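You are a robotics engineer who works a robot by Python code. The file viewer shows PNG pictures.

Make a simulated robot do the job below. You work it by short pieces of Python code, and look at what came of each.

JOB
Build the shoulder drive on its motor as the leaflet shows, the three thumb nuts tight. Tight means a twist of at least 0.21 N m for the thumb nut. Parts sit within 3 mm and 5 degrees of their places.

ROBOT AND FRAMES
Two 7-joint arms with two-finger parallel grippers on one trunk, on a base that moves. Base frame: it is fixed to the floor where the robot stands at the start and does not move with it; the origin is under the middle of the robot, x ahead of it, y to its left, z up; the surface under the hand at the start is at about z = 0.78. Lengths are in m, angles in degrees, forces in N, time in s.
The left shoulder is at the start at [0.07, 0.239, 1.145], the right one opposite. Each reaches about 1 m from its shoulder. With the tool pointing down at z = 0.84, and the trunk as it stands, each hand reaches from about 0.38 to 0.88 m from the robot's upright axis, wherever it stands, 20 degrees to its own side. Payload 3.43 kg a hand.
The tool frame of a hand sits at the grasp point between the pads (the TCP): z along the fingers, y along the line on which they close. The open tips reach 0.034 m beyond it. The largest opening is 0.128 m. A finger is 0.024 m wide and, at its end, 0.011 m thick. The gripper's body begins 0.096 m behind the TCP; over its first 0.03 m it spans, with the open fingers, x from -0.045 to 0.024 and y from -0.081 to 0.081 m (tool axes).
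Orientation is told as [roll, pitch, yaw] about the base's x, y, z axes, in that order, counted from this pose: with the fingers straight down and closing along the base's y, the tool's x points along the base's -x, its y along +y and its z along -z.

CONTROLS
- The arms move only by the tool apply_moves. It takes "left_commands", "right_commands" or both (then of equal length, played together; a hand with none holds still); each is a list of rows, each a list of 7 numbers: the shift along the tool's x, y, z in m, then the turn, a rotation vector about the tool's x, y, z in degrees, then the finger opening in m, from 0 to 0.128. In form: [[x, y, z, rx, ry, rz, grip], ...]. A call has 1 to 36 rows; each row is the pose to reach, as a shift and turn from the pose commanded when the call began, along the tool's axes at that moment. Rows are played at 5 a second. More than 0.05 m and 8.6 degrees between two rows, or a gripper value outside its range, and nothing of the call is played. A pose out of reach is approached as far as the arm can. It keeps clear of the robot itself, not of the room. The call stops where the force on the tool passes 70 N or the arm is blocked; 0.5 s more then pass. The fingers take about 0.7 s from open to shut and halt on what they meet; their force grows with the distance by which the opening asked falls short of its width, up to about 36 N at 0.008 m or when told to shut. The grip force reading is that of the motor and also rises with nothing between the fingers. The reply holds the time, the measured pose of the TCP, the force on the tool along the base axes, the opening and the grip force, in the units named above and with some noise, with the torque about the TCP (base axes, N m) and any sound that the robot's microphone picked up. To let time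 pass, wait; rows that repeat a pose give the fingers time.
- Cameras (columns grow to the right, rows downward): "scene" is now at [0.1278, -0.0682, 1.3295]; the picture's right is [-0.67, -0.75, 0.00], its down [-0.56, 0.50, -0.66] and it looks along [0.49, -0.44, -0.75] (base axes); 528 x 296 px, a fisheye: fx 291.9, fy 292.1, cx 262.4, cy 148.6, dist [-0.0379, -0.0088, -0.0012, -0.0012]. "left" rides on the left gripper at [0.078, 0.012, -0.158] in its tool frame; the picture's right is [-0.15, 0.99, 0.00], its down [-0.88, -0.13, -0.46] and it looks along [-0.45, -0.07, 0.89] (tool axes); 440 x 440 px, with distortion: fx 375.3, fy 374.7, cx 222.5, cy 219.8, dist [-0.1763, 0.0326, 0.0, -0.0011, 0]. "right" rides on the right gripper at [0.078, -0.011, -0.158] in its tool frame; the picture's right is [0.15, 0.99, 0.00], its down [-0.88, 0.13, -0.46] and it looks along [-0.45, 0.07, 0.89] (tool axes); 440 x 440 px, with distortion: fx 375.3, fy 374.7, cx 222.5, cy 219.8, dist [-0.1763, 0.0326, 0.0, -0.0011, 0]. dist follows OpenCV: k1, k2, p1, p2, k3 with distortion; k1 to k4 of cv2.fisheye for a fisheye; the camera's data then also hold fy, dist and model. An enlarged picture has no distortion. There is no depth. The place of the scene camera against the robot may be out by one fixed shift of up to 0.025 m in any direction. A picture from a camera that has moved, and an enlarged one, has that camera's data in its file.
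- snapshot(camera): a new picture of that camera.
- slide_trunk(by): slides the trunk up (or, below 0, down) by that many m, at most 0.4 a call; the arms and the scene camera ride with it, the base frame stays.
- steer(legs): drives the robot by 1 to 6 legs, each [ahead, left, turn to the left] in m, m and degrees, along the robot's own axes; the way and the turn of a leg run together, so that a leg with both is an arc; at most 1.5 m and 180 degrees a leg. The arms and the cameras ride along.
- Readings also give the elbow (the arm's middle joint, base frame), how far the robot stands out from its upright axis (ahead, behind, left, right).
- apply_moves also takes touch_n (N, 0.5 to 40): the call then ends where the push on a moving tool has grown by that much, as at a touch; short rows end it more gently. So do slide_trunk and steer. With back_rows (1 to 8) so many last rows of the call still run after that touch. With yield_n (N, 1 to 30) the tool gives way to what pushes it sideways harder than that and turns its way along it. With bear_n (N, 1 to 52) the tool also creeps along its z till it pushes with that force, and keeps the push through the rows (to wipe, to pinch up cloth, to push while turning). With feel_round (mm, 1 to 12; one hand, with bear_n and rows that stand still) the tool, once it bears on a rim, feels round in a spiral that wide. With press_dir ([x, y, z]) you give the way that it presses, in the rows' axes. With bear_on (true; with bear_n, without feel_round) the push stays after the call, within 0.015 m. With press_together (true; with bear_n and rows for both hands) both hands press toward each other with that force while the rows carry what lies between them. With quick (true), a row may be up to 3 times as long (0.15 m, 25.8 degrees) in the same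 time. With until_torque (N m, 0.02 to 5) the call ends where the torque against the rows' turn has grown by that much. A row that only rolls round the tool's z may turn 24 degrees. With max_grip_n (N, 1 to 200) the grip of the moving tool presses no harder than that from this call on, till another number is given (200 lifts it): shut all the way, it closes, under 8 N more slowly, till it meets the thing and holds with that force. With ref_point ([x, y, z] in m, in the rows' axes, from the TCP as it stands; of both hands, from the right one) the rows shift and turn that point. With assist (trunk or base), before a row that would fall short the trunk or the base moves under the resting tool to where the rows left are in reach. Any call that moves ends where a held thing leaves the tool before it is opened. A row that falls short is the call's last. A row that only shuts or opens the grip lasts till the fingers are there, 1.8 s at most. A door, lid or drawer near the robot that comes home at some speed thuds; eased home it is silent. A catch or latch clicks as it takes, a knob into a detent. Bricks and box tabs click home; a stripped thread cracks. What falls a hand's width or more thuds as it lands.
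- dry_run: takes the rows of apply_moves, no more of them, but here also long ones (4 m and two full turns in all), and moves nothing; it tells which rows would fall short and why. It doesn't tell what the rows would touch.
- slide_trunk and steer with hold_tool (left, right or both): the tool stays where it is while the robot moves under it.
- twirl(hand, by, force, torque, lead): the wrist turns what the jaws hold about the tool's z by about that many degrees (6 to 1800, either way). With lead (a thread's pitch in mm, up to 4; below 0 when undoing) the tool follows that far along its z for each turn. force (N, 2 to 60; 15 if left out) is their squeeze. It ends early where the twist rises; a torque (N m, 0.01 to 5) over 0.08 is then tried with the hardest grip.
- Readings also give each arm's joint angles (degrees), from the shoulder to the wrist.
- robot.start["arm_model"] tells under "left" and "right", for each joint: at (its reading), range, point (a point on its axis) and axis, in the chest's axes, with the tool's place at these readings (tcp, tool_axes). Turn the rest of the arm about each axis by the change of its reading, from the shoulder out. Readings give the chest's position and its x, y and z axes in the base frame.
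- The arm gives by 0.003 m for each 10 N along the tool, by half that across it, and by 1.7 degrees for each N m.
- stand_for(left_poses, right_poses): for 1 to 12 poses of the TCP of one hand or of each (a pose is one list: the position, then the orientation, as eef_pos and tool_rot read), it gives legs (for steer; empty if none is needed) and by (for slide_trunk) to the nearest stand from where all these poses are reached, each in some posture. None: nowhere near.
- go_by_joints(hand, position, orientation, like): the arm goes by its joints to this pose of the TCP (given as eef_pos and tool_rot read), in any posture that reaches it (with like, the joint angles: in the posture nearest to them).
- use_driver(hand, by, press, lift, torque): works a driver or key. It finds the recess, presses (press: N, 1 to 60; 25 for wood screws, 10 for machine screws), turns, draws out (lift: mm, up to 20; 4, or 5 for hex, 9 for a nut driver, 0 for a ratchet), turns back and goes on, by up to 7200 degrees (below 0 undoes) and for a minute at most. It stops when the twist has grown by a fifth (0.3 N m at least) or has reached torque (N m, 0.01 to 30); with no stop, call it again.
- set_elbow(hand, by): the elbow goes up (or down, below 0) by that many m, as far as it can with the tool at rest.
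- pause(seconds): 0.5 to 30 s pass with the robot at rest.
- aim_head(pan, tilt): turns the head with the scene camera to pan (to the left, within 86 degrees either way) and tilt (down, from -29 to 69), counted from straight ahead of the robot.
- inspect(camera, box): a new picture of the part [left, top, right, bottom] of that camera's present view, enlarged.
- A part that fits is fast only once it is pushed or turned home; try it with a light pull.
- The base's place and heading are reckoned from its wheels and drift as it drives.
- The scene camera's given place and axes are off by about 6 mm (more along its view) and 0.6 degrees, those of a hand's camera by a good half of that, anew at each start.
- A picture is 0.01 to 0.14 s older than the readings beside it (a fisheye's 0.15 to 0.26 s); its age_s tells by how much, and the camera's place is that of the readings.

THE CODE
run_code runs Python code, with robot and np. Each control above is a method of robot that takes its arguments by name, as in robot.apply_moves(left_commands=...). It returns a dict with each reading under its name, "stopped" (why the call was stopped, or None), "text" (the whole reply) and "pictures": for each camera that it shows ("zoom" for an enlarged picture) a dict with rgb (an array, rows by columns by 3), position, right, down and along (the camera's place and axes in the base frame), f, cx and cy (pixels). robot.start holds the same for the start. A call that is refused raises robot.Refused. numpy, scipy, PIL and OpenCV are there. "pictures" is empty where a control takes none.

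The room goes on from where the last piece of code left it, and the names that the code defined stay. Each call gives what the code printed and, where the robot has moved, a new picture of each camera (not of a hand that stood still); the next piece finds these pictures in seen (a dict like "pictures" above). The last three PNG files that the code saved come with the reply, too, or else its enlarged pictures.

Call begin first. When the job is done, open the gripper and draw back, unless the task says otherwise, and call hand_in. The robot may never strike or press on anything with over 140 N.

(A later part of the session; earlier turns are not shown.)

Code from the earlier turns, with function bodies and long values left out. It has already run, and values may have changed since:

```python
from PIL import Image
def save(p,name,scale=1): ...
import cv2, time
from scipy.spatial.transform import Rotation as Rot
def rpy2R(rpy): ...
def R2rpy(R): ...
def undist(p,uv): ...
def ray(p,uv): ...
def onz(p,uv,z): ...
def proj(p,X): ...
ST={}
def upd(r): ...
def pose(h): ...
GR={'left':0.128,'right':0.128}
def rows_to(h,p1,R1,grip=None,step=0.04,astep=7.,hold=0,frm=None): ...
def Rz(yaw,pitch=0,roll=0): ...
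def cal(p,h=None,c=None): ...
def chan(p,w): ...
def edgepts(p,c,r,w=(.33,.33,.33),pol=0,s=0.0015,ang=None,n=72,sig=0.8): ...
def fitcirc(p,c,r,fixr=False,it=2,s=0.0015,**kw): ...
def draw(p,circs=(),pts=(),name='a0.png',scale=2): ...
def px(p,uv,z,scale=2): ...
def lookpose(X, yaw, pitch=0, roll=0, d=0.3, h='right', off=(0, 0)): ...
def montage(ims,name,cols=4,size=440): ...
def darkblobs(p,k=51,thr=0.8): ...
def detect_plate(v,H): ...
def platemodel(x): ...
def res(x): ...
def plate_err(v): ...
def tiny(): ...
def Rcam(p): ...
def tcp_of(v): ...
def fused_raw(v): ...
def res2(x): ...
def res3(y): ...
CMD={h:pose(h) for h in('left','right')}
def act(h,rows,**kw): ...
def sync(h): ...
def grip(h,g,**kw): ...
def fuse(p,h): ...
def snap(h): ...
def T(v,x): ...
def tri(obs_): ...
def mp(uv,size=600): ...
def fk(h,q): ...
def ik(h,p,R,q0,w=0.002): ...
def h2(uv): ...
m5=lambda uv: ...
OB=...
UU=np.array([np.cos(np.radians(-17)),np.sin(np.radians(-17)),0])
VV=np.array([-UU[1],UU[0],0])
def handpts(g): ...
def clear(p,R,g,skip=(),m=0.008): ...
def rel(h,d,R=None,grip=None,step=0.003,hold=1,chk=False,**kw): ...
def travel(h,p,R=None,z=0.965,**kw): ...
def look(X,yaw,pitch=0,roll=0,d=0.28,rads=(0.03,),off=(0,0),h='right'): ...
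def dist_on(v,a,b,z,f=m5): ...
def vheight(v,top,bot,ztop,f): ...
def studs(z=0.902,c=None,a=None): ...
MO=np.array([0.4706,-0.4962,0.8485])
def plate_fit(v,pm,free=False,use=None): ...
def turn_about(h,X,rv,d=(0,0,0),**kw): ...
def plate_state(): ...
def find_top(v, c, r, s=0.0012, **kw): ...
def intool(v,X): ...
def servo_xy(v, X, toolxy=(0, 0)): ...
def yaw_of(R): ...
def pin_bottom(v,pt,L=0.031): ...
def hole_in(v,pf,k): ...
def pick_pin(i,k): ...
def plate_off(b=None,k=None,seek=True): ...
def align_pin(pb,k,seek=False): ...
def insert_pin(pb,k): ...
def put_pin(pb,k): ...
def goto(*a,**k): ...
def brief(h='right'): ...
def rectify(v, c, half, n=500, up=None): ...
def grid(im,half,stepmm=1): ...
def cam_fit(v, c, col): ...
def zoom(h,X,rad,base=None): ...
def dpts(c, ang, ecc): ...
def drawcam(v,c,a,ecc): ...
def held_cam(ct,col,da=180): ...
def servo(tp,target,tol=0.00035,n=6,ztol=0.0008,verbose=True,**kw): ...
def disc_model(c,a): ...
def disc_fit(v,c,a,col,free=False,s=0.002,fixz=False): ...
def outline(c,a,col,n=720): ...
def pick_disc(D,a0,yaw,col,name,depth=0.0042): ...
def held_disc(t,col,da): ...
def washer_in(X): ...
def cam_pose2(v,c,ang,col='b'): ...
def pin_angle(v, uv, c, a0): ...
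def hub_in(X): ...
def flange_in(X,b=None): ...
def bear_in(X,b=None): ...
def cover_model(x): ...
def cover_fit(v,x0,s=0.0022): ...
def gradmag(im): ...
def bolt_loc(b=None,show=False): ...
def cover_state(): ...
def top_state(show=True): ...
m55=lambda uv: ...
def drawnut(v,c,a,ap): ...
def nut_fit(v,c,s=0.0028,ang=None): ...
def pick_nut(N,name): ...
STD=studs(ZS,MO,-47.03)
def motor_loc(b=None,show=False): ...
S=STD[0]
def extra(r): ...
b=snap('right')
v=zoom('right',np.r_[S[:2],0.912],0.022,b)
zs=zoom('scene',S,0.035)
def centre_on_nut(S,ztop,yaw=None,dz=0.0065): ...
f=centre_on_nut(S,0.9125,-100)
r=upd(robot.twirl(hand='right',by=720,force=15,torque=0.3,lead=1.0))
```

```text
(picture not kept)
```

```python
def mz(n=4):
    m=[]
    for i in range(n): upd(robot.pause(seconds=0.5)); m.append(ST['right_moment'][2])
    return float(np.mean(m))
def verify(S,goal=0.28,ztop=0.912,maxdeg=40):
    f=centre_on_nut(S,ztop); y=yaw_of(CMD['right'][1]); yaw=y+((f[1]-y+15)%30-15)
    goto('right',None,Rz(yaw),hold=1,chk=False); a0=f[1]
    m0=mz(2); grip('right',0.0,max_grip_n=200); brief(); tot=0; m=0
    while tot<maxdeg:
        st=1.5 if m<goal-0.1 else 0.6
        act('right',[[0,0,0,0,0,st,0.0]]*2); tot+=st; m=mz(3)-m0
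        print(round(tot,1),round(m,3),ST['right_tool_rot'][2],ST['right_mean force'],end=' | ')
        if m>=goal: break
    print()
    grip('right',0.042); sync('right'); v=zoom('right',np.r_[S[:2],ztop],0.022); f=nut_fit(v,np.r_[S[:2],ztop],s=0.002); print('nut turned',round((a0-f[1]+10)%30-10,1),'final twist',round(m,3))
    return m
verify(S); tiny()
```

```text
[-0.4  -0.34 30.31] 19.7 0.03
   [-0.32  0.38 27.25] 19.7 0.03
right p [ 0.5063 -0.533   0.9386] rpy [0.0, -0.1, 49.5] F [-2.2, -1.2, -0.4] M [0.03, 0.04, -0.02] op 0.0268 gf 36.0 t 968.8
1.5 0.097 48.4 [-0.55, -1.59, -0.14] | 3.0 0.087 47.1 [1.19, 0.6, 0.35] | 4.5 0.107 45.5 [-0.88, -2.28, 0.03] | 6.0 0.1 44.1 [0.99, 1.03, -0.23] | 7.5 0.09 42.4 [0.6, 0.68, -0.21] | 9.0 0.087 40.9 [0.59, 0.29, 0.05] | 10.5 0.103 39.4 [1.17, 0.29, 0.45] | 12.0 0.09 37.9 [-0.22, -1.74, -0.22] | 13.5 0.1 36.7 [-0.41, -1.24, 0.51] | 15.0 0.083 34.9 [0.69, 1.58, -3.01] | 16.5 0.06 33.4 [-0.26, 1.05, -2.46] | 18.0 0.09 32.2 [0.18, 1.4, -3.28] | 19.5 0.1 30.2 [-0.32, 1.27, -2.98] | 21.0 0.107 29.0 [0.23, 1.44, -2.96] | 22.5 0.11 27.7 [0.27, 1.38, -2.55] | 24.0 0.093 25.9 [0.12, 0.83, -3.0] | 25.5 0.113 24.3 [0.01, 1.41, -3.33] | 27.0 0.1 23.2 [0.89, 1.86, -3.03] | 28.5 0.1 21.4 [0.77, 0.68, 0.26] | 30.0 0.09 20.2 [-0.01, 1.59, -3.01] | 31.5 0.12 18.5 [0.25, 1.79, -3.29] | 33.0 0.087 17.0 [-0.23, 1.86, -2.62] | 34.5 0.127 15.6 [0.11, 1.31, -3.15] | 36.0 0.11 13.9 [-1.58, 3.21, -3.02] | 37.5 0.12 12.6 [-2.72, 2.92, -1.04] | 39.0 0.113 11.2 [-3.51, 1.03, -0.69] | 40.5 0.097 9.4 [1.01, 1.17, -0.21] | 
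nut turned -6.5 final twist 0.097
at 1029 s; pictures: scene, right, t.png
```

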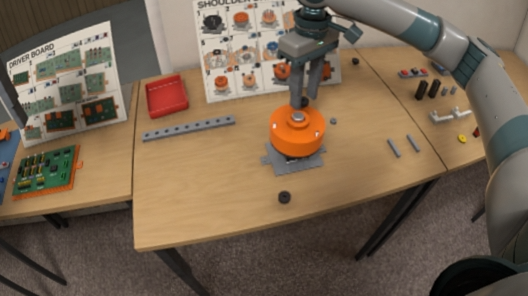

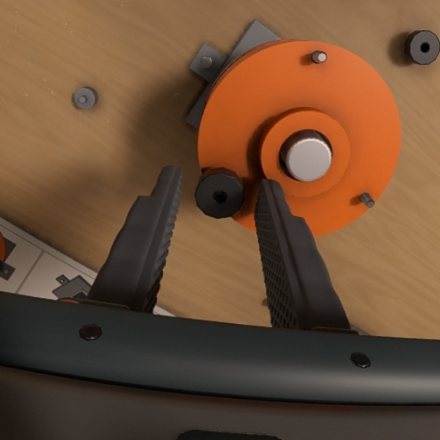

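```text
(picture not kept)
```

```python
X=np.r_[S[:2],0.912]
def nut_ang(X):
    v=zoom('right',X,0.02); y=yaw_of(v['tcp'][1]); ang=np.r_[y+np.arange(-50,51,2.),y+180+np.arange(-50,51,2.)]
    f=nut_fit(v,X,s=0.0015,ang=ang); return round(f[1],1),f[3],v,f
f=centre_on_nut(S,0.912)
print('zero',mz(4))
grip('right',0.0); brief(); print(nut_ang(X)[:2])
for k in range(3):
    r=act('right',[[0,0,0,0,0,float(a),0.0] for a in(2,4,6,8)],until_torque=0.35); o=[ST['right_moment'][2]]
    for i in range(5): upd(robot.pause(seconds=0.5)); o.append(ST['right_moment'][2])
    a=nut_ang(X); print(r['stopped'],'yaw',ST['right_tool_rot'][2],'Mz',o,'op',ST['right_opening'],'nut',a[:2],ST['right_mean force'])
Image.fromarray(drawnut(a[2],*a[3][:3])).resize((500,500)).save('a0.png')
```

```text
[ 0.03  0.24 27.5 ] 26.3 0.07
zero 0.0025
right p [ 0.5061 -0.5348  0.9395] rpy [0.0, 0.0, 9.4] F [0.2, -1.1, -0.5] M [0.04, 0.0, -0.02] op 0.0262 gf 35.8 t 1031.8
(np.float64(26.6), 0.06)
stopped in row 3 (right hand): the torque grew by the amount asked; the commanded pose is now the measured one yaw 8.0 Mz [-0.29, -0.14, -0.03, -0.04, -0.04, -0.01] op 0.0262 nut (np.float64(26.2), 0.05) [-0.08, -2.02, 0.05]
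stopped in row 3 (right hand): the torque grew by the amount asked; the commanded pose is now the measured one yaw 6.6 Mz [-0.26, -0.09, -0.04, -0.07, -0.01, -0.01] op 0.0262 nut (np.float64(26.4), 0.06) [0.65, 1.57, 0.35]
None yaw -1.1 Mz [0.25, 0.13, 0.15, 0.08, 0.08, 0.04] op 0.0262 nut (np.float64(23.9), 0.04) [-3.06, -0.78, -0.36]
at 1043 s; pictures: scene, right, a0.png
```

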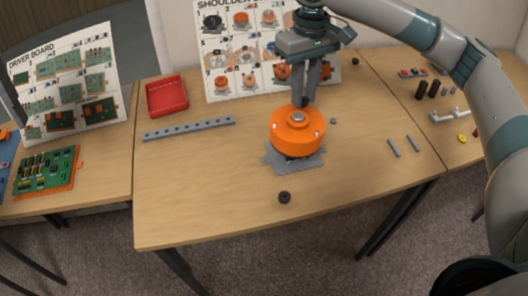

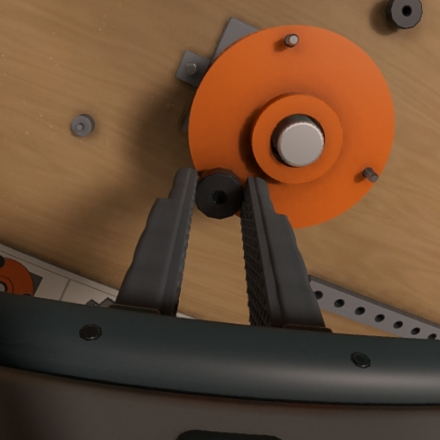

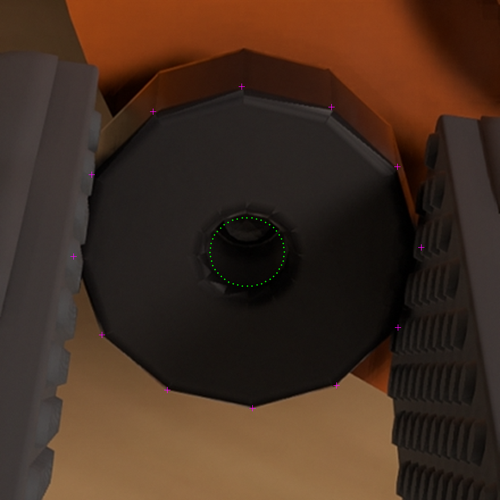

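```python
grip('right',0.042); sync('right'); FREE={1,2}; OB['nutA']=(STD[0][0],STD[0][1],0.015,0.913)
rel('right',[0,0,0.04],step=0.008,hold=0); print(ST['right_joint angles'],ST['right_elbow'])
r=upd(robot.set_elbow(hand='right',by=0.07)); sync('right')
N1=np.array([0.379,-0.406,0.80])
travel('right',N1+[0,0,0.045],Rz(10),grip=0.042,hold=2,z=0.975)
v=zoom('right',N1,0.03); save(v,'a1.png'); print(ST['right_joint angles'])
def nut_coarse(v,N):
    im=rectify(v,N,0.025,251).astype(np.float32); s=im[...,0]-0.7*im[...,2]; m=(s<0.45*np.median(s)).astype(np.uint8)
    d=cv2.distanceTransform(cv2.morphologyEx(m,cv2.MORPH_CLOSE,np.ones((9,9),np.uint8)),cv2.DIST_L2,5)
    k=cv2.getStructuringElement(cv2.MORPH_ELLIPSE,(135,135)).astype(np.float32); sc=cv2.filter2D(s,-1,k/k.sum()); i,j=np.unravel_index(sc.argmin(),sc.shape)
    return np.array(N)-(i-125)*2e-4*UU-(j-125)*2e-4*VV
N1=nut_coarse(v,N1); f=nut_fit(v,N1); print(N1,f); Image.fromarray(drawnut(v,*f[:3])).resize((500,500)).save('a1.png')
```

```text
[85.5, 42.6, -74.7, 106.1, 90.3, -102.5, 47.8] [0.2542, -0.7497, 1.1428]
[75.6, 37.8, -87.7, 132.3, 77.2, -93.0, 67.7]
[ 0.3778 -0.4065  0.8   ] (array([ 0.3778, -0.4064,  0.8   ]), np.float64(25.650487693890568), 13.55, 0.12)
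at 1050 s; pictures: scene, right, a1.png
```

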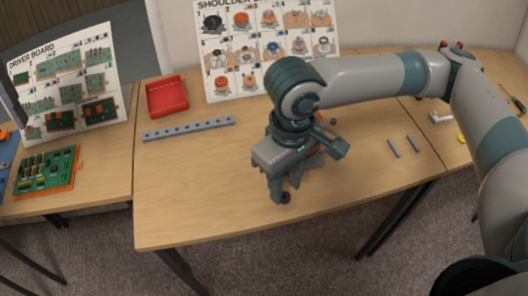

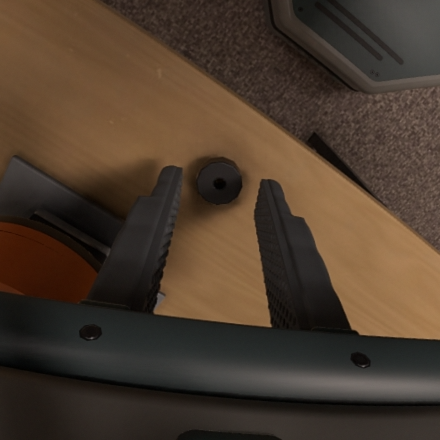

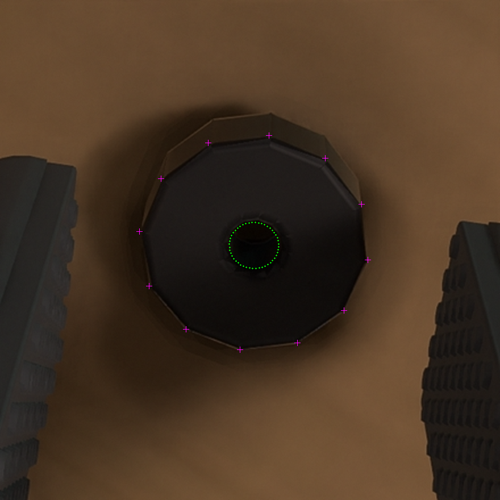

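```python
nt=pick_nut(f[0],'nut1'); nb=nt+[0,0,0.020]
def seat_nut(S,yaw):
    R=Rz(yaw); tg=S-R@np.r_[nt[:2],0]
    travel('right',[tg[0],tg[1],1.0],R,z=1.0,step=0.03); goto('right',hold=2)
    b,off,k=motor_loc(show=True); print(off*1000,k,ST['right_joint angles'])
    goto('right',[tg[0],tg[1],0.965],R,step=0.006,hold=2,chk=False)
    b,off,d=servo(nb,S+[0,0,0.0018],touch_n=3,tol=0.00035,n=7); brief()
    r=rel('right',[d[0]*.5,d[1]*.5,-0.012],step=0.0006,touch_n=3,hold=1); upd(robot.pause(seconds=0.6)); brief(); print(ST['right_mean force'])
    b,off,k=motor_loc(); e=(T(b,nb)-off-S)*1000; print('nut bottom - stud tip',e,k); return e
def start_nut(deg):
    g=GR['right']; z0=pose('right')[0][2]
    rows=[[0,0,0,0,0,0,g]]*2+[[0,0,0,0,0,float(a),g] for a in np.arange(10,deg+1,10)]
    r=act('right',rows,bear_n=3); extra(r); brief(); print('sank',(z0-pose('right')[0][2])*1000)
    r=rel('right',[0,0,0.0025],step=0.0005,hold=3,touch_n=5); print('pull',r['stopped'] is not None,ST['right_mean force']); brief()
S=STD[2]; e=seat_nut(S,140)
if e[2]<-6: start_nut(170)
```

```text
(array([ 0.3778, -0.4064,  0.8   ]), np.float64(25.597170327691277), 13.55, 0.1) -4.402829672308723
   [ 0.25  1.29 29.65] 25.5 0.04
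   [ 1.08  0.17 27.9 ] 25.7 0.13
   [-0.21 -0.02 28.67] 25.6 0.09
right p [ 0.377  -0.4053  0.8294] rpy [-0.3, 0.3, -4.4] F [0.0, -0.1, 0.9] M [0.03, -0.02, 0.01] op 0.0265 gf 36.1 t 1054.1
gripped [-0.7  -0.01 28.95] 25.6 0.06
lifted [-0.74  0.05 28.95] 25.6 0.03
[0.5688 0.0866 0.    ] 2 [85.9, 47.4, -71.7, 122.8, 95.8, -104.4, -80.8]
  n 1 err [ -0.18   0.05 -11.6 ] off [ 0.5 -0.5  0. ]
  n 1 err [0.85 0.43 0.79] off [ 0.3 -0.1  0. ]
  n 1 err [-0.62 -0.11  0.12] off [0.  0.2 0. ]
  n 1 err [-0.29  0.18 -0.14] off [-0.1  0.3  0. ]
right p [ 0.4205 -0.5078  0.9552] rpy [0.1, 0.0, 140.1] F [0.6, 0.4, -0.5] M [0.01, -0.03, -0.03] op 0.0265 gf 36.2 t 1067.5
STOP: stopped in row 20 (right hand): the force on the tool changed by
right p [ 0.4203 -0.507   0.9449] rpy [0.2, 0.0, 140.1] F [-1.2, -1.3, -0.5] M [-0.04, -0.01, -0.02] op 0.0265 gf 35.9 t 1072.7
[-0.47, -1.48, -0.23]
nut bottom - stud tip [ 0.1426 -0.4261 -7.3639] 1
["right joints allow a turn about the tool's z of: [80.0, -260.0]"]
right p [ 0.4193 -0.5081  0.9446] rpy [0.0, 0.1, -29.8] F [-5.1, -0.3, 1.6] M [0.1, 0.18, -0.01] op 0.0265 gf 36.1 t 1077.1
sank 0.29999999999996696
pull False [-4.79, 0.26, -2.34]
right p [ 0.4193 -0.508   0.9446] rpy [-0.2, 0.1, -30.0] F [-3.5, -0.2, -3.2] M [0.02, 0.18, 0.01] op 0.0265 gf 36.5 t 1078.9
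at 1079 s; pictures: scene, right, a0.png, a1.png
```

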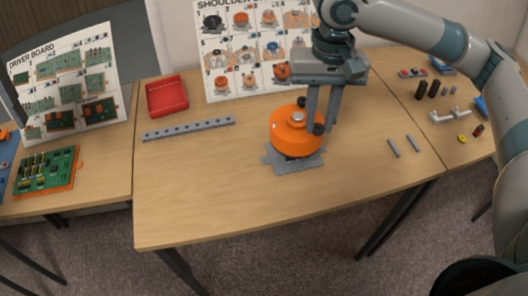

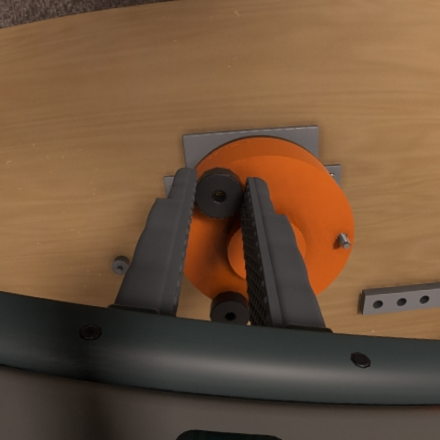

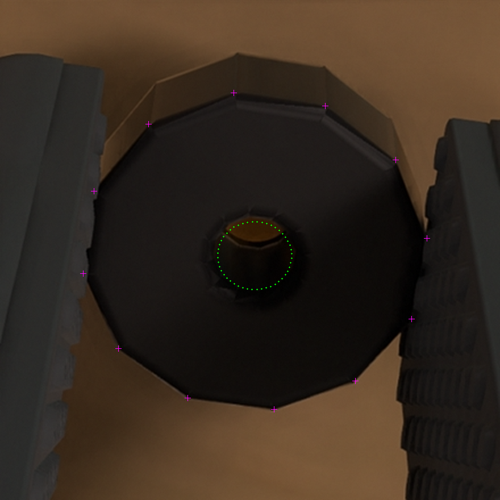

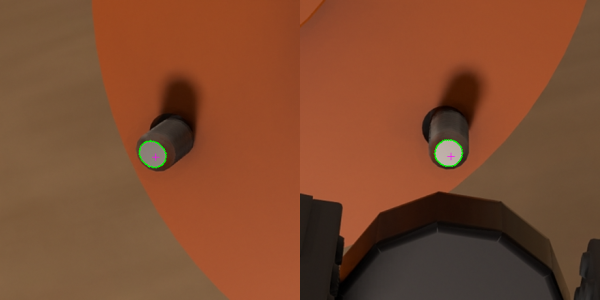

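```python
rel('right',[-0.0008,0,-0.0006],hold=2); print(ST['right_mean force'])
grip('right',0.042); sync('right')
f=centre_on_nut(S,0.9158,dz=0.007); print(ST['right_joint angles'],ST['right_elbow'])
r=upd(robot.twirl(hand='right',by=1800,force=15,torque=0.3,lead=1.0)); sync('right'); GR['right']=ST['right_opening']
print(r['stopped']); extra(r); brief(); print(ST['right_joint angles'],ST['right_elbow']); tiny()
```

```text
[-3.07, 0.38, -2.34]
   [ 1.01 -0.41 30.2 ] 30.0 0.04
   [-0.08 -0.08 26.86] 29.8 0.06
[80.9, 48.0, -74.9, 123.9, 89.4, -100.4, 88.6] [0.2163, -0.7739, 1.12]
None
['fingers rolled: 960.0', 'strokes: 6']
right p [ 0.4195 -0.5077  0.9393] rpy [-0.4, 0.0, -90.2] F [0.9, -0.2, -0.7] M [0.02, -0.01, -0.02] op 0.042 gf 0.0 t 1140.3
[67.2, 43.8, -57.0, 123.7, 85.4, -112.9, 148.0] [0.224, -0.7532, 1.05]
at 1140 s; pictures: scene, right, t.png
```

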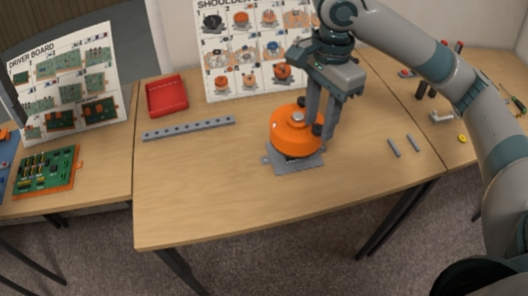

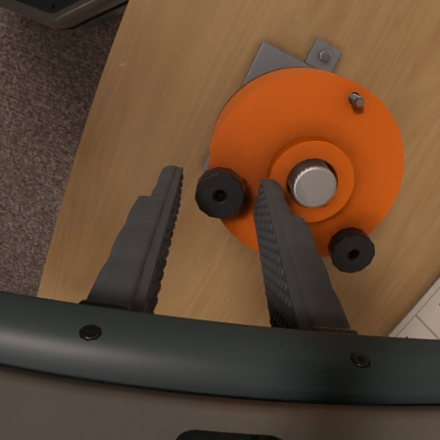

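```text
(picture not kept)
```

```python
r=upd(robot.set_elbow(hand='right',by=0.12)); sync('right')
f=centre_on_nut(S,0.913,-85,dz=0.007)
r=upd(robot.twirl(hand='right',by=900,force=15,torque=0.3,lead=1.0)); sync('right'); GR['right']=ST['right_opening']
print(r['stopped']); extra(r); brief(); print(ST['right_joint angles'],ST['right_elbow']); tiny()
```

```text
[-0.11  0.05 27.18] 28.8 0.05
the twist at the wrist rose to the torque asked for
['fingers rolled: 340.0', 'strokes: 5', 'stopped: the twist at the wrist rose to the torque asked for']
right p [ 0.4189 -0.5079  0.9393] rpy [-0.2, 0.0, -69.8] F [-0.2, 0.0, 0.0] M [0.02, -0.05, 0.01] op 0.0424 gf 0.0 t 1187.4
[73.1, 46.3, -65.4, 124.0, 86.9, -106.6, 128.0] [0.2197, -0.7635, 1.0839]
at 1187 s; pictures: scene, right, t.png
```

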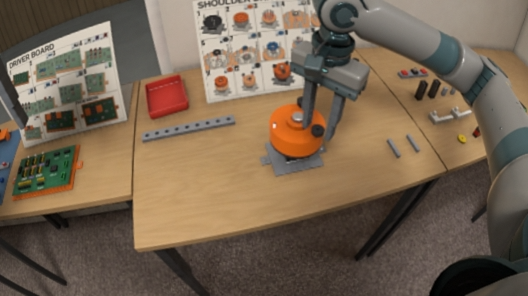

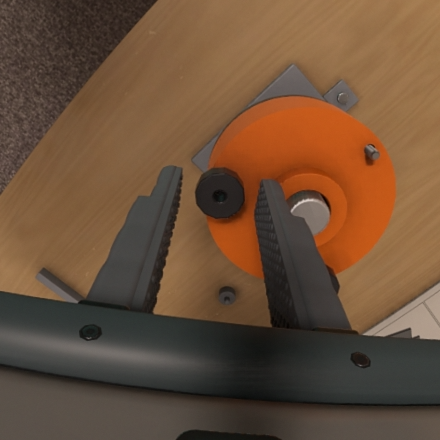

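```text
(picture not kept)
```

```python
def test_nut(S,n=4,deg=8,ztop=0.912,yaw=None):
    X=np.r_[S[:2],ztop]; f=centre_on_nut(S,ztop,yaw,dz=0.007)
    grip('right',0.0,max_grip_n=200); a=nut_ang(X)[0]; y=ST['right_tool_rot'][2]; out=[]
    for k in range(n):
        r=act('right',[[0,0,0,0,0,float(t),0.0] for t in np.linspace(deg/4,deg,4)]); m=ST['right_moment'][2]; extra_=[l for l in r['text'].split('\n') if 'sound' in l or 'crack' in l]
        a2,q,_,_=nut_ang(X); y2=ST['right_tool_rot'][2]
        print('hand',round((y-y2+180)%360-180,1),'nut',round((a-a2+10)%30-10,1),'q',q,'Mz',m,'op',ST['right_opening'],'F',ST['right_wrist_force'],extra_); a,y=a2,y2
    grip('right',0.042); sync('right')
test_nut(S,yaw=-40); tiny()
```

```text
[-0.31 -0.69 27.29] 3.4 0.07
   [ 0.58 -0.3  27.31] 3.4 0.07
   [ 0.33  0.04 27.31] 3.5 0.08
hand 7.0 nut 3.1 q 0.07 Mz 0.27 op 0.0261 F [0.5, 0.4, 3.3] []
hand 8.3 nut 7.3 q 0.06 Mz 0.27 op 0.0261 F [-1.7, 2.2, 2.0] []
hand 7.8 nut 8.0 q 0.08 Mz 0.3 op 0.0261 F [1.8, 2.6, 2.5] []
hand 8.0 nut 7.1 q 0.07 Mz 0.32 op 0.0261 F [2.7, 3.4, 1.8] []
at 1197 s; pictures: scene, t.png
```

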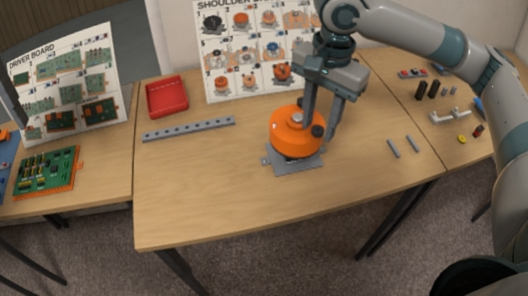

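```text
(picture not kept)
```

```python
FREE={1}; OB['nutB']=(STD[2][0],STD[2][1],0.015,0.913); OB['hubshaft']=(MO[0],MO[1],0.013,0.914)
rel('right',[0,0,0.045],step=0.008,hold=0)
r=upd(robot.set_elbow(hand='right',by=0.1)); sync('right')
goto('right',[0.45,-0.62,1.0],Rz(-35),grip=0.128)
N3=np.array([0.69,-0.94,0.80])
n3v=[]
for yaw,pitch,roll in[(-35,-15,0),(-55,-20,0)]:
    p,R=lookpose(N3,yaw,pitch,roll,0.42); print(p)
    goto('right',p,R,hold=2); b=snap('right'); n3v.append(zoom('right',N3,0.16,b)); print(ST['right_joint angles'])
montage(n3v,'a0.png',2,660)
```

```text
[ 0.5762 -0.8739  1.0062]
[102.8, 51.8, -101.3, 65.1, 89.8, -79.2, 31.5]
[ 0.5957 -0.8246  0.994 ]
Traceback (most recent call last):
  File "code115", line 10, in <module>
    goto('right',p,R,hold=2); b=snap('right'); n3v.append(zoom('right',N3,0.16,b)); print(ST['right_joint angles'])
    ~~~~^^^^^^^^^^^^^^^^^^^^
  File "code50", line 27, in goto
    with contextlib.redirect_stdout(buf): r=_goto(*a,**k)
                                            ~~~~~^^^^^^^^
  File "code28", line 33, in goto
    if c: raise RuntimeError(f'path near {c} at {p0+Rr@np.array(L[:3])}')
          ^^^^^^^^^^^^^^^^^^^^^^^^^^^^^^^^^^^^^^^^^^^^^^^^^^^^^^^^^^^^^^^
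RuntimeError: path near leaflet at [ 0.5902 -0.8388  0.9975]
at 1205 s; pictures: scene, right, 1746_zoom.png
```

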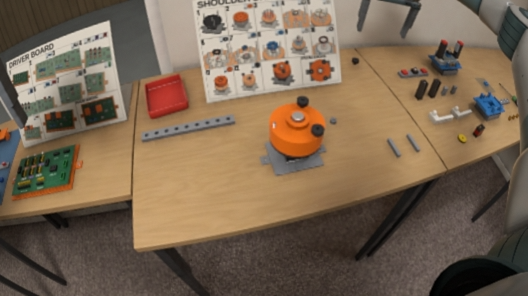

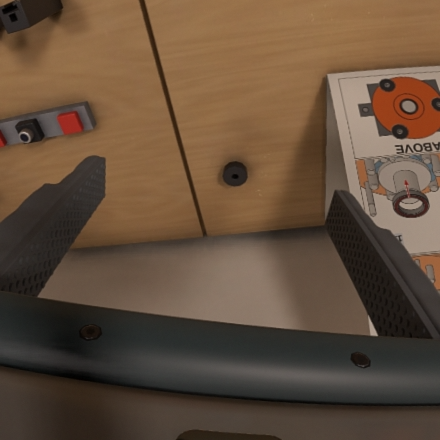

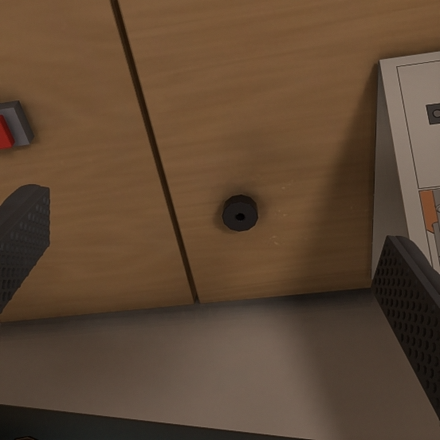

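```python
v=n3v[0]; b=snap('right'); uv_=lambda X:np.array([X@UU,X@VV,X[2]])
N3=onz(v,(240,216),0.80); print('nut',N3,uv_(N3))
LC=onz(v,(380,59),0.782); print('leaflet corner',uv_(LC)); print('back edge',uv_(onz(v,(197,303),0.78)),uv_(onz(v,(372,289),0.78)))
for px_ in((369,330),(345,200)):
    d=ray(b,px_)[0]; t=((LC-b['position'])@VV)/(d@VV); print('leaflet edge',uv_(b['position']+t*d))
print('buttons',uv_(onz(b,(90,115),0.79)),'black',uv_(onz(b,(50,15),0.80)))
print('shoulder',uv_(fk('right',ST['right_joint angles'])[2][1]))
for pitch in(-25,-30,-35,-40):
    for yaw in(-25,-38):
        R=rpy2R([0,0,yaw])@Rot.from_euler('y',pitch,degrees=True).as_matrix(); p=np.r_[N3[:2],0.7955]-R@[0,0,0.026]
        q,e=ik('right',p,R,ST['right_joint angles']); X=p+handpts(0.042)@R.T; U=X@UU;V=X@VV
        print(pitch,yaw,p,q.round(0),round(e,2),'minz',X[:,2].min().round(4),'vmax',V.max().round(3),'at u,z',U[V.argmax()].round(3),X[V.argmax(),2].round(3),'umax',U.max().round(3))
```

```text
nut [ 0.6872 -0.9217  0.8   ] [ 0.9267 -0.6805  0.8   ]
leaflet corner [ 0.8298 -0.5756  0.782 ]
back edge [ 1.0328 -0.7365  0.78  ] [ 1.0358 -0.5768  0.78  ]
leaflet edge [ 0.958  -0.5756  0.9841]
leaflet edge [ 0.9165 -0.5756  0.872 ]
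buttons [ 0.8338 -0.8204  0.79  ] black [ 0.7272 -0.8169  0.8   ]
shoulder [ 0.123  -0.3774  1.1615]
-25 -25 [ 0.6773 -0.9171  0.8191] [ 80.  33. -94.  24.  96. -54.  -1.] 0.01 minz 0.7832 vmax -0.584 at u,z 0.852 0.927 umax 0.945
-25 -38 [ 0.6786 -0.9149  0.8191] [ 81.  33. -99.  27.  91. -54.  19.] 0.0 minz 0.7832 vmax -0.57 at u,z 0.875 0.927 umax 0.951
-30 -25 [ 0.6755 -0.9162  0.818 ] [ 80.  40. -97.  38.  91. -46.   9.] 0.0 minz 0.7826 vmax -0.583 at u,z 0.841 0.919 umax 0.945
-30 -38 [ 0.677  -0.9137  0.818 ] [  82.   38. -102.   40.   83.  -48.   31.] 0.0 minz 0.7826 vmax -0.566 at u,z 0.865 0.919 umax 0.952
-35 -25 [ 0.6737 -0.9154  0.8168] [ 80.  44. -99.  47.  86. -40.  17.] 0.0 minz 0.7821 vmax -0.581 at u,z 0.83 0.91 umax 0.945
-35 -38 [ 0.6755 -0.9125  0.8168] [  82.   41. -103.   49.   75.  -43.   41.] 0.0 minz 0.7821 vmax -0.562 at u,z 0.855 0.91 umax 0.952
-40 -25 [ 0.6721 -0.9146  0.8154] [  80.   46. -101.   53.   78.  -34.   26.] 0.0 minz 0.7817 vmax -0.58 at u,z 0.821 0.9 umax 0.945
-40 -38 [ 0.6741 -0.9114  0.8154] [  81.   44. -103.   55.   64.  -40.   51.] 0.0 minz 0.7817 vmax -0.559 at u,z 0.846 0.9 umax 0.952
at 1205 s; pictures: none, as the robot has not moved
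```

```python
def clear(p,R,g,skip=(),m=0.008):
    X=p+handpts(g)@R.T
    if X[:,2].min()<0.78+m: return 'table'
    for n,(x,y,r,z) in OB.items():
        if n in skip: continue
        if ((np.hypot(X[:,0]-x,X[:,1]-y)<r+m)&(X[:,2]<z+m)).any(): return n
    u=X@UU;v=X@VV
    if ((v<-0.14)&(v>-0.586)&(u>0.815+(X[:,2]-0.78)*0.55)&(X[:,2]<1.08)).any(): return 'leaflet'
    if (u>1.01).any(): return 'wall'
def Rt(yaw,pitch): return rpy2R([0,0,yaw])@Rot.from_euler('y',pitch,degrees=True).as_matrix()
R=Rt(-14,-30); G=np.r_[N3[:2],0.7955]; p=G-R@[0,0,0.026]
print(ik('right',p,R,ST['right_joint angles']))
goto('right',p-R@[0,0,0.10]+[0,0,0.03],R,grip=0.044,step=0.02); goto('right',p-R@[0,0,0.05],R,step=0.01,hold=2); brief(); print(ST['right_joint angles'])
v=zoom('right',N3,0.03); N3b=nut_coarse(v,N3); f=nut_fit(v,N3b,ang=np.arange(-14-100,-14+100,2.)); print(N3b,f)
Image.fromarray(drawnut(v,*f[:3])).resize((550,550)).save('a0.png')
```

```text
(array([ 78.4005,  38.78  , -90.4615,  31.9175,  98.2363, -48.715 , -12.47  ]), np.float64(0.003245410897642645))
right p [ 0.6512 -0.9113  0.8618] rpy [0.2, -30.1, -14.0] F [0.3, -0.3, -0.5] M [-0.01, -0.01, 0.0] op 0.0444 gf 0.1 t 1208.7
[85.4, 48.0, -97.9, 51.1, 94.8, -48.9, 0.2]
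[ 0.6866 -0.9225  0.8   ] (array([ 0.6869, -0.9227,  0.8   ]), np.float64(16.192939770255954), 13.55, 0.08)
at 1209 s; pictures: scene, right, a0.png
```

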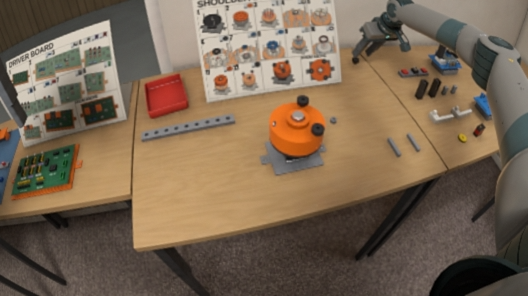

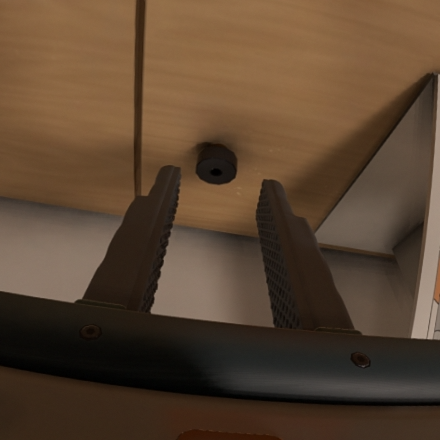

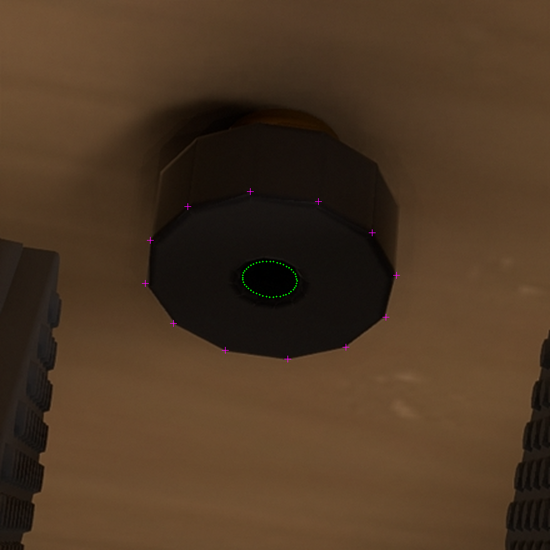

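```python
G=np.r_[f[0][:2],0.796]; p=G-R@[0,0,0.026]
r=goto('right',p,R,step=0.003,hold=2,chk=False,touch_n=3); brief()
v=zoom('right',f[0],0.025); f=nut_fit(v,f[0],ang=np.r_[np.arange(-14-55,-14+55,2.),np.arange(166-40,166+40,2.)]); t=intool(v,f[0]-[0,0,0.004]); print(t*1000,f[3])
if abs(t[1])>0.0008: rel('right',R@[0,t[1]*0.8,0],hold=2)
grip('right',0.0); brief(); zg=CMD['right'][0][2]
rel('right',[0,0,0.02],step=0.004,hold=1)
b=snap('right'); v=zoom('right',T(b,t),0.025,b); save(v,'a0.png')
NP=np.array([0.52,-0.80,0.80]); p2=np.r_[NP[:2],0.796]-R@[0,0,0.026]
goto('right',CMD['right'][0]-0.04*UU+[0,0,0.03],R,step=0.012,chk=False)
goto('right',[p2[0],p2[1],zg+0.05],R,step=0.02); goto('right',[p2[0],p2[1],zg+0.006],R,step=0.006,hold=2,chk=False)
r=rel('right',[0,0,-0.010],step=0.0007,touch_n=2.5); brief(); print('vs pick',(CMD['right'][0][2]-zg)*1000)
```

```text
right p [ 0.6751 -0.9194  0.8183] rpy [0.1, -30.1, -14.0] F [0.5, -0.2, -0.1] M [-0.03, 0.02, -0.01] op 0.0444 gf 0.0 t 1213.2
[ 0.7856 -0.096  25.4696] 0.09
right p [ 0.6737 -0.92    0.821 ] rpy [0.2, -30.0, -14.0] F [-0.1, -0.6, 0.6] M [-0.01, 0.02, 0.02] op 0.0269 gf 36.2 t 1214.2
STOP: stopped in row 12 (right hand): the force on the tool changed by
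right p [ 0.5072 -0.7967  0.8202] rpy [-0.1, -30.1, -14.0] F [-0.3, -0.6, 0.4] M [-0.01, -0.03, -0.04] op 0.0269 gf 36.3 t 1225.4
vs pick 1.3384627899093449
at 1225 s; pictures: scene, right, a0.png
```

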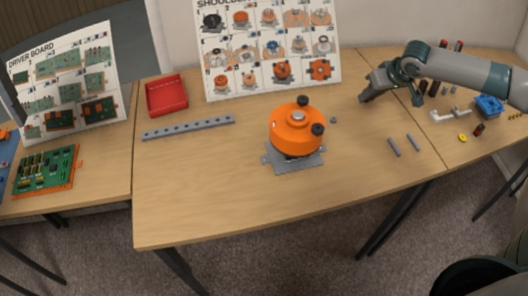

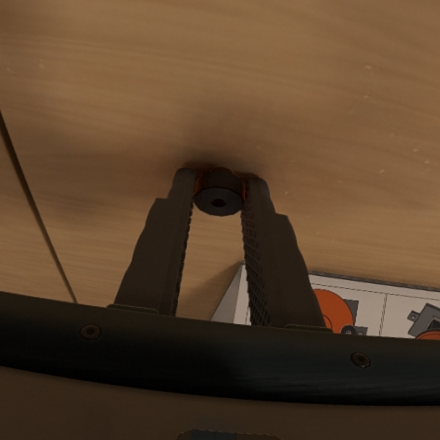

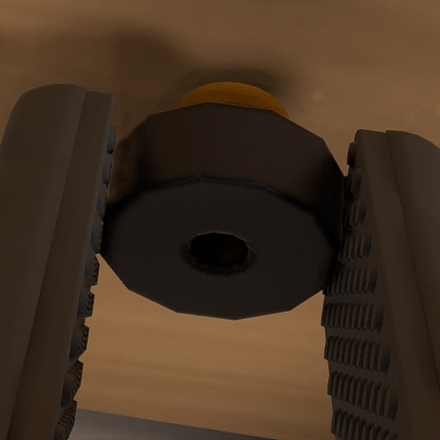

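```python
grip('right',0.044); rel('right',[0,0,0.05],step=0.008,hold=0)
goto('right',NP+[0,0,0.065],Rz(-14),grip=0.042,step=0.01); goto('right',NP+[0,0,0.045],Rz(-14),step=0.005,hold=2)
v=zoom('right',NP,0.03); N3c=nut_coarse(v,NP); print(N3c)
nt=pick_nut(N3c,'nut3'); nb=nt+[0,0,0.020]
```

```text
[ 0.5195 -0.7996  0.8   ]
(array([ 0.5195, -0.7995,  0.8   ]), np.float64(16.57535133830969), 13.55, 0.07) -13.424648661690307
   [ 0.14  0.84 27.44] 16.4 0.09
   [-0.8   0.45 27.37] 16.5 0.07
   [ 0.18  0.04 27.38] 16.5 0.07
right p [ 0.519  -0.7974  0.8269] rpy [0.1, 0.1, -13.5] F [-1.3, -0.3, 0.4] M [0.0, -0.04, 0.01] op 0.0267 gf 35.7 t 1235.3
gripped [ 0.01  0.02 27.2 ] 16.6 0.05
lifted [-0.    0.02 27.2 ] 16.7 0.03
at 1237 s; pictures: scene, right, a0.png
```

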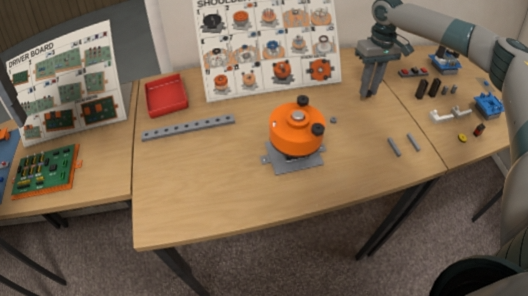

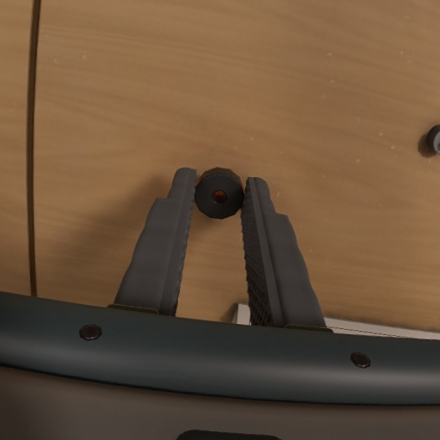

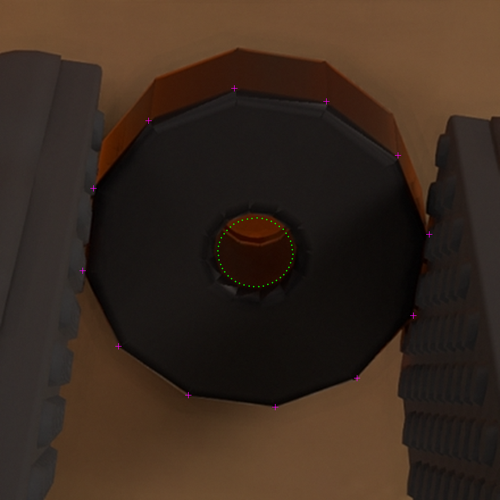

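```python
S=STD[1]; R=Rz(73); tg=S-R@np.r_[nt[:2],0]
travel('right',[tg[0],tg[1],1.0],R,z=1.0,step=0.03); goto('right',hold=2)
b,off,k=motor_loc(show=True); print(off*1000,k)
REFN=[]
for j in(0,2):
    X=np.r_[STD[j][:2],0.912]; v=zoom('right',X,0.02,b); f=nut_fit(v,X+off,s=0.0015); REFN.append(f[0]-off); print((f[0]-off-X)*1000,f[1:])
def nuts_loc(b=None,show=False):
    b=b or snap('right'); D=[]
    for X in REFN:
        u=proj(b,X)
        if not(20<u[0]<420 and 12<u[1]<290): continue
        v=zoom('right',X,0.02,b); f=nut_fit(v,X,s=0.002)
        if f[3]<0.15: D.append(f[0]-X)
    return b,(np.mean(D,0) if D else np.zeros(3)),len(D)
motor_loc_free=motor_loc; motor_loc=nuts_loc
goto('right',[tg[0],tg[1],0.965],R,step=0.006,hold=2,chk=False)
b,off,d=servo(nb,S+[0,0,0.0018],touch_n=3,tol=0.00035,n=7); brief()
r=rel('right',[d[0]*.5,d[1]*.5,-0.012],step=0.0006,touch_n=3,hold=1); upd(robot.pause(seconds=0.6)); brief(); print(ST['right_mean force'])
b,off,k=motor_loc(); e=(T(b,nb)-off-S)*1000; print('nut bottom - stud tip',e,k)
if e[2]<-6: start_nut(160)
```

```text
[-0.2525 -0.5496  0.    ] 1
[ 0.0702 -0.1444  0.    ] (np.float64(23.823638470280113), 13.55, 0.1)
[ 0.3231 -0.383   0.    ] (np.float64(7.579004183734365), 13.55, 0.05)
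  n 2 err [ -0.43   1.68 -11.91] off [0.5 0.9 0. ]
  n 2 err [ 0.14 -0.44 -0.23] off [-0.2  0.5  0. ]
  n 2 err [-0.48 -0.08  0.58] off [-0.3  0.2  0. ]
  n 2 err [ 0.18 -0.24 -1.09] off [-0.3 -0.1  0. ]
  n 2 err [-0.09  0.02  0.66] off [0.1 0.1 0. ]
right p [ 0.4865 -0.4463  0.9514] rpy [0.2, 0.2, 73.0] F [-0.7, 0.1, -0.5] M [0.02, 0.01, 0.0] op 0.0267 gf 35.5 t 1249.2
STOP: stopped in row 17 (right hand): the force on the tool changed by
right p [ 0.4864 -0.4473  0.9426] rpy [0.0, 0.2, 73.0] F [2.6, -0.8, 0.2] M [-0.02, -0.06, -0.03] op 0.0267 gf 35.8 t 1253.6
[1.37, -1.47, -0.51]
nut bottom - stud tip [-0.0011 -0.3333 -8.1363] 2
["right joints allow a turn about the tool's z of: [20.0, -320.0]"]
right p [ 0.4863 -0.4475  0.9421] rpy [0.0, 0.1, -86.9] F [0.9, -1.5, 2.2] M [0.0, 0.0, 0.01] op 0.0267 gf 36.1 t 1257.9
sank 0.49999999999994493
pull False [3.93, -0.99, -2.5]
right p [ 0.4863 -0.4474  0.9421] rpy [0.1, 0.1, -86.9] F [2.3, -1.1, -2.9] M [0.0, -0.09, 0.02] op 0.0267 gf 36.3 t 1259.6
at 1260 s; pictures: scene, right, a1.png
```

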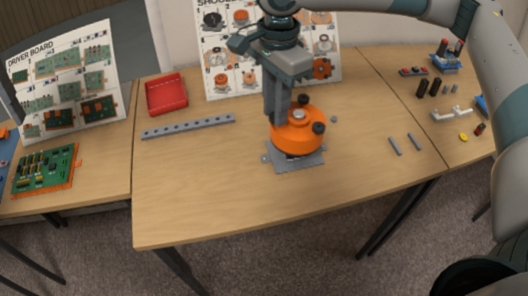

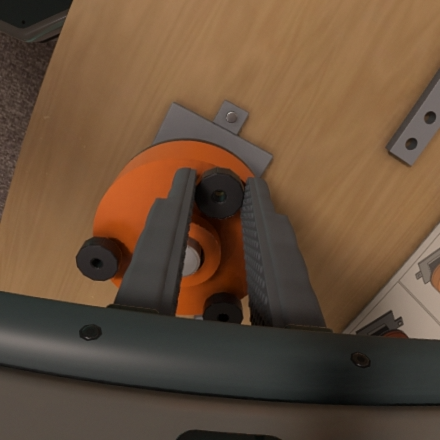

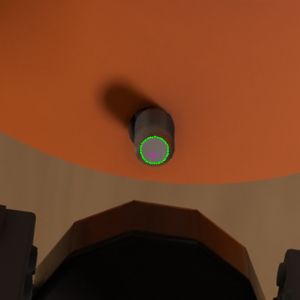

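```python
rel('right',[0,0,-0.0006],hold=1); grip('right',0.042); sync('right')
r=upd(robot.set_elbow(hand='right',by=0.06)); sync('right')
f=centre_on_nut(S,0.9158,-80,dz=0.007); print(ST['right_joint angles'],ST['right_elbow'])
r=upd(robot.twirl(hand='right',by=1800,force=15,torque=0.3,lead=1.0)); sync('right'); GR['right']=ST['right_opening']
print(r['stopped']); extra(r); brief(); print(ST['right_joint angles'],ST['right_elbow']); tiny()
```

```text
[ 0.35  0.28 27.01] 3.6 0.1
[107.9, 34.7, -109.4, 113.7, 100.0, -76.1, 139.1] [0.2853, -0.7089, 1.2564]
None
['fingers rolled: 1090.0', 'strokes: 7']
right p [ 0.4857 -0.4466  0.9421] rpy [-0.6, -0.1, -89.8] F [0.5, 0.1, 0.1] M [0.0, -0.01, 0.04] op 0.0417 gf 0.1 t 1331.7
[72.1, 32.1, -61.6, 113.3, 82.9, -113.1, 149.4] [0.2969, -0.7002, 1.0541]
at 1332 s; pictures: scene, right, t.png
```

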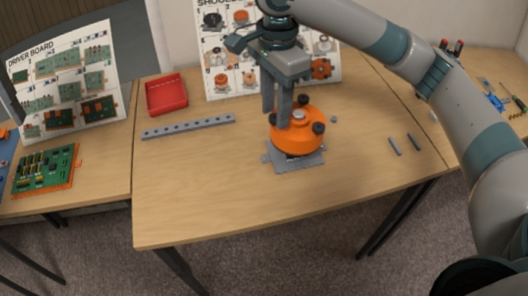

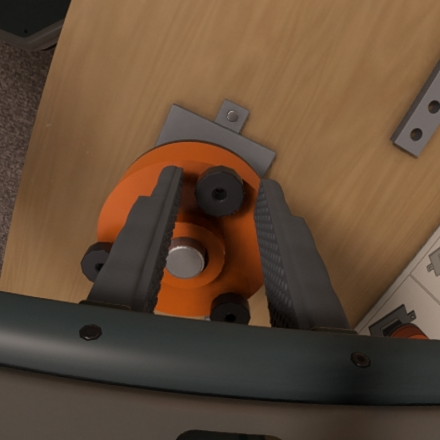

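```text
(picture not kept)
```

```python
r=upd(robot.set_elbow(hand='right',by=0.14)); sync('right')
f=centre_on_nut(S,0.9125,-80,dz=0.007)
r=upd(robot.twirl(hand='right',by=900,force=15,torque=0.3,lead=1.0)); sync('right'); GR['right']=ST['right_opening']
print(r['stopped']); extra(r); brief(); print(ST['right_joint angles'],ST['right_elbow']); tiny()
```

```text
[-0.3  -0.78 28.9 ] 20.5 0.03
   [ 0.7   0.26 27.43] 20.4 0.06
   [-0.27 -0.12 27.4 ] 20.6 0.04
the twist at the wrist rose to the torque asked for
['fingers rolled: 250.0', 'strokes: 4', 'stopped: the twist at the wrist rose to the torque asked for']
right p [ 0.4855 -0.4468  0.9405] rpy [-0.2, 0.2, 17.6] F [-0.6, 0.2, 0.9] M [0.01, 0.0, 0.01] op 0.0422 gf 0.2 t 1371.0
[83.9, 35.9, -78.4, 113.7, 88.5, -99.5, 42.9] [0.2884, -0.7198, 1.1238]
at 1371 s; pictures: scene, right, t.png
```

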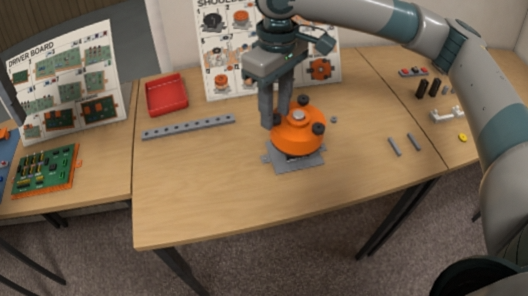

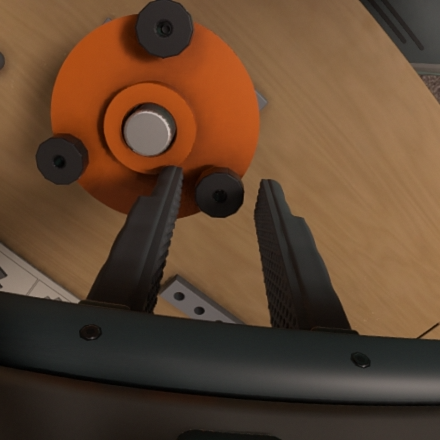

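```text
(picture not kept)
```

```python
print('nut 3'); test_nut(STD[1],n=4,yaw=15)
def over(S,yaw):
    rel('right',[0,0,0.025],step=0.008,hold=0)
    goto('right',[S[0],S[1],0.965],Rz(yaw),grip=0.042,step=0.02,hold=1); goto('right',[S[0],S[1],0.9405],Rz(yaw),step=0.004,hold=2,chk=False,touch_n=4)
print('nut 1'); over(STD[0],40); test_nut(STD[0],n=4)
print('nut 2'); over(STD[2],60); test_nut(STD[2],n=2); tiny()
```

```text
nut 3
   [ 0.    0.03 28.28] 22.4 0.04
   [ 0.43  0.79 27.61] 22.4 0.03
   [ 0.74  0.13 27.33] 22.4 0.04
   [ 0.3  -0.54 26.79] 22.5 0.04
   [-0.61 -0.06 26.31] 22.6 0.04
hand 7.3 nut 2.7 q 0.02 Mz 0.22 op 0.026 F [0.0, 0.2, -0.3] []
hand 7.7 nut 2.3 q 0.02 Mz 0.19 op 0.0263 F [0.4, 0.0, 1.0] []
hand 8.5 nut 7.0 q 0.06 Mz 0.27 op 0.0263 F [0.6, 0.3, 0.2] []
hand 7.8 nut 7.8 q 0.04 Mz 0.29 op 0.0263 F [1.3, -0.5, 0.6] []
nut 1
   [ 1.77  0.52 28.66] 23.9 0.05
   [ 0.46 -0.35 27.  ] 23.8 0.04
hand 7.2 nut 1.4 q 0.02 Mz 0.34 op 0.0262 F [2.2, -2.7, 0.5] []
hand 8.3 nut 2.5 q 0.03 Mz 0.17 op 0.027 F [1.9, 0.8, -0.5] []
hand 8.0 nut 1.3 q 0.04 Mz 0.26 op 0.0269 F [-0.7, -0.2, -1.0] []
hand 7.7 nut 0.5 q 0.04 Mz 0.19 op 0.0266 F [-0.2, 0.4, 0.6] []
nut 2
   [ 0.01 -0.93 28.16] 7.6 0.03
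   [-0.2  -0.09 26.87] 7.5 0.03
hand 7.2 nut 7.0 q 0.02 Mz 0.33 op 0.0266 F [-2.5, 1.6, 0.2] []
hand 8.1 nut 7.6 q 0.02 Mz 0.38 op 0.0266 F [-0.3, -1.6, 2.3] []
at 1406 s; pictures: scene, right, t.png
```

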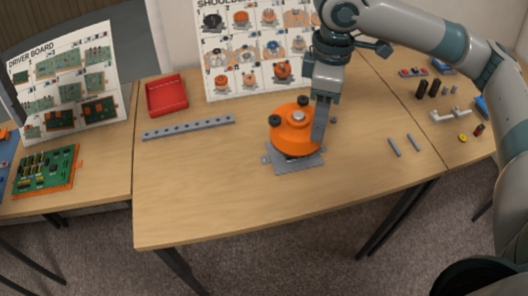

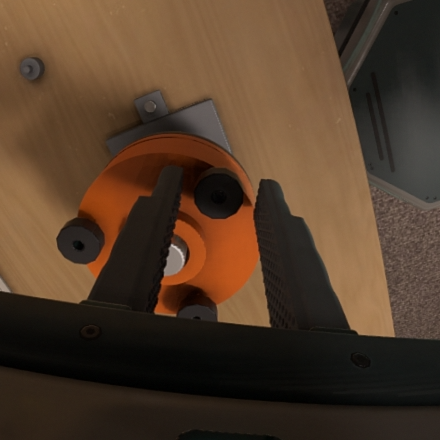

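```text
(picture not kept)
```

```python
def firm(S,goal=0.33,n=8,deg=8,ztop=0.912):
    X=np.r_[S[:2],ztop]; f=centre_on_nut(S,ztop,None,dz=0.0075)
    grip('right',0.0,max_grip_n=200); a=nut_ang(X)[0]; y=ST['right_tool_rot'][2]; good=0
    for k in range(n):
        r=act('right',[[0,0,0,0,0,float(t),0.0] for t in np.linspace(deg/4,deg,4)]); m=ST['right_moment'][2]
        a2,q,_,_=nut_ang(X); y2=ST['right_tool_rot'][2]
        print('hand',round((y-y2+180)%360-180,1),'nut',round((a-a2+10)%30-10,1),'Mz',m,'op',ST['right_opening'],'F',ST['right_wrist_force'],[l for l in r['text'].split('\n') if 'sound' in l or 'crack' in l]); a,y=a2,y2
        good+=m>=goal
        if good>=2: break
    grip('right',0.042); sync('right')
print('nut 3'); over(STD[1],50); firm(STD[1])
print('nut 1'); over(STD[0],60); firm(STD[0]); tiny()
```

```text
nut 3
   [-0.37  0.56 30.43] 2.4 0.07
   [ 1.18  0.33 26.22] 2.4 0.09
   [ 0.07  0.11 26.42] 2.4 0.09
hand 7.5 nut 4.6 Mz 0.31 op 0.0265 F [0.7, -0.7, 0.1] []
hand 7.9 nut 7.6 Mz 0.32 op 0.0265 F [0.7, 0.1, 0.1] []
hand 8.1 nut 6.9 Mz 0.33 op 0.0264 F [0.9, 0.6, -0.9] []
hand 8.2 nut 1.9 Mz 0.21 op 0.0264 F [0.4, 0.1, 0.8] []
hand 8.0 nut 1.1 Mz 0.18 op 0.0264 F [0.8, -0.9, 1.7] []
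hand 7.7 nut 1.4 Mz 0.39 op 0.0265 F [-1.1, -1.9, -0.7] []
nut 1
   [ 0.29  0.13 28.14] 17.7 0.05
   [-0.37 -0.31 26.5 ] 17.8 0.07
hand 7.4 nut 1.2 Mz 0.19 op 0.0267 F [1.3, -0.8, 1.4] []
hand 7.7 nut 0.0 Mz 0.39 op 0.0265 F [0.6, -0.4, -1.3] []
hand 8.3 nut 1.8 Mz 0.27 op 0.0266 F [0.1, -1.0, 0.0] []
hand 8.2 nut 0.8 Mz 0.23 op 0.0263 F [0.4, -0.6, -0.1] []
hand 7.9 nut 2.7 Mz 0.34 op 0.0265 F [0.3, -0.4, 0.4] []
at 1437 s; pictures: scene, right, t.png
```

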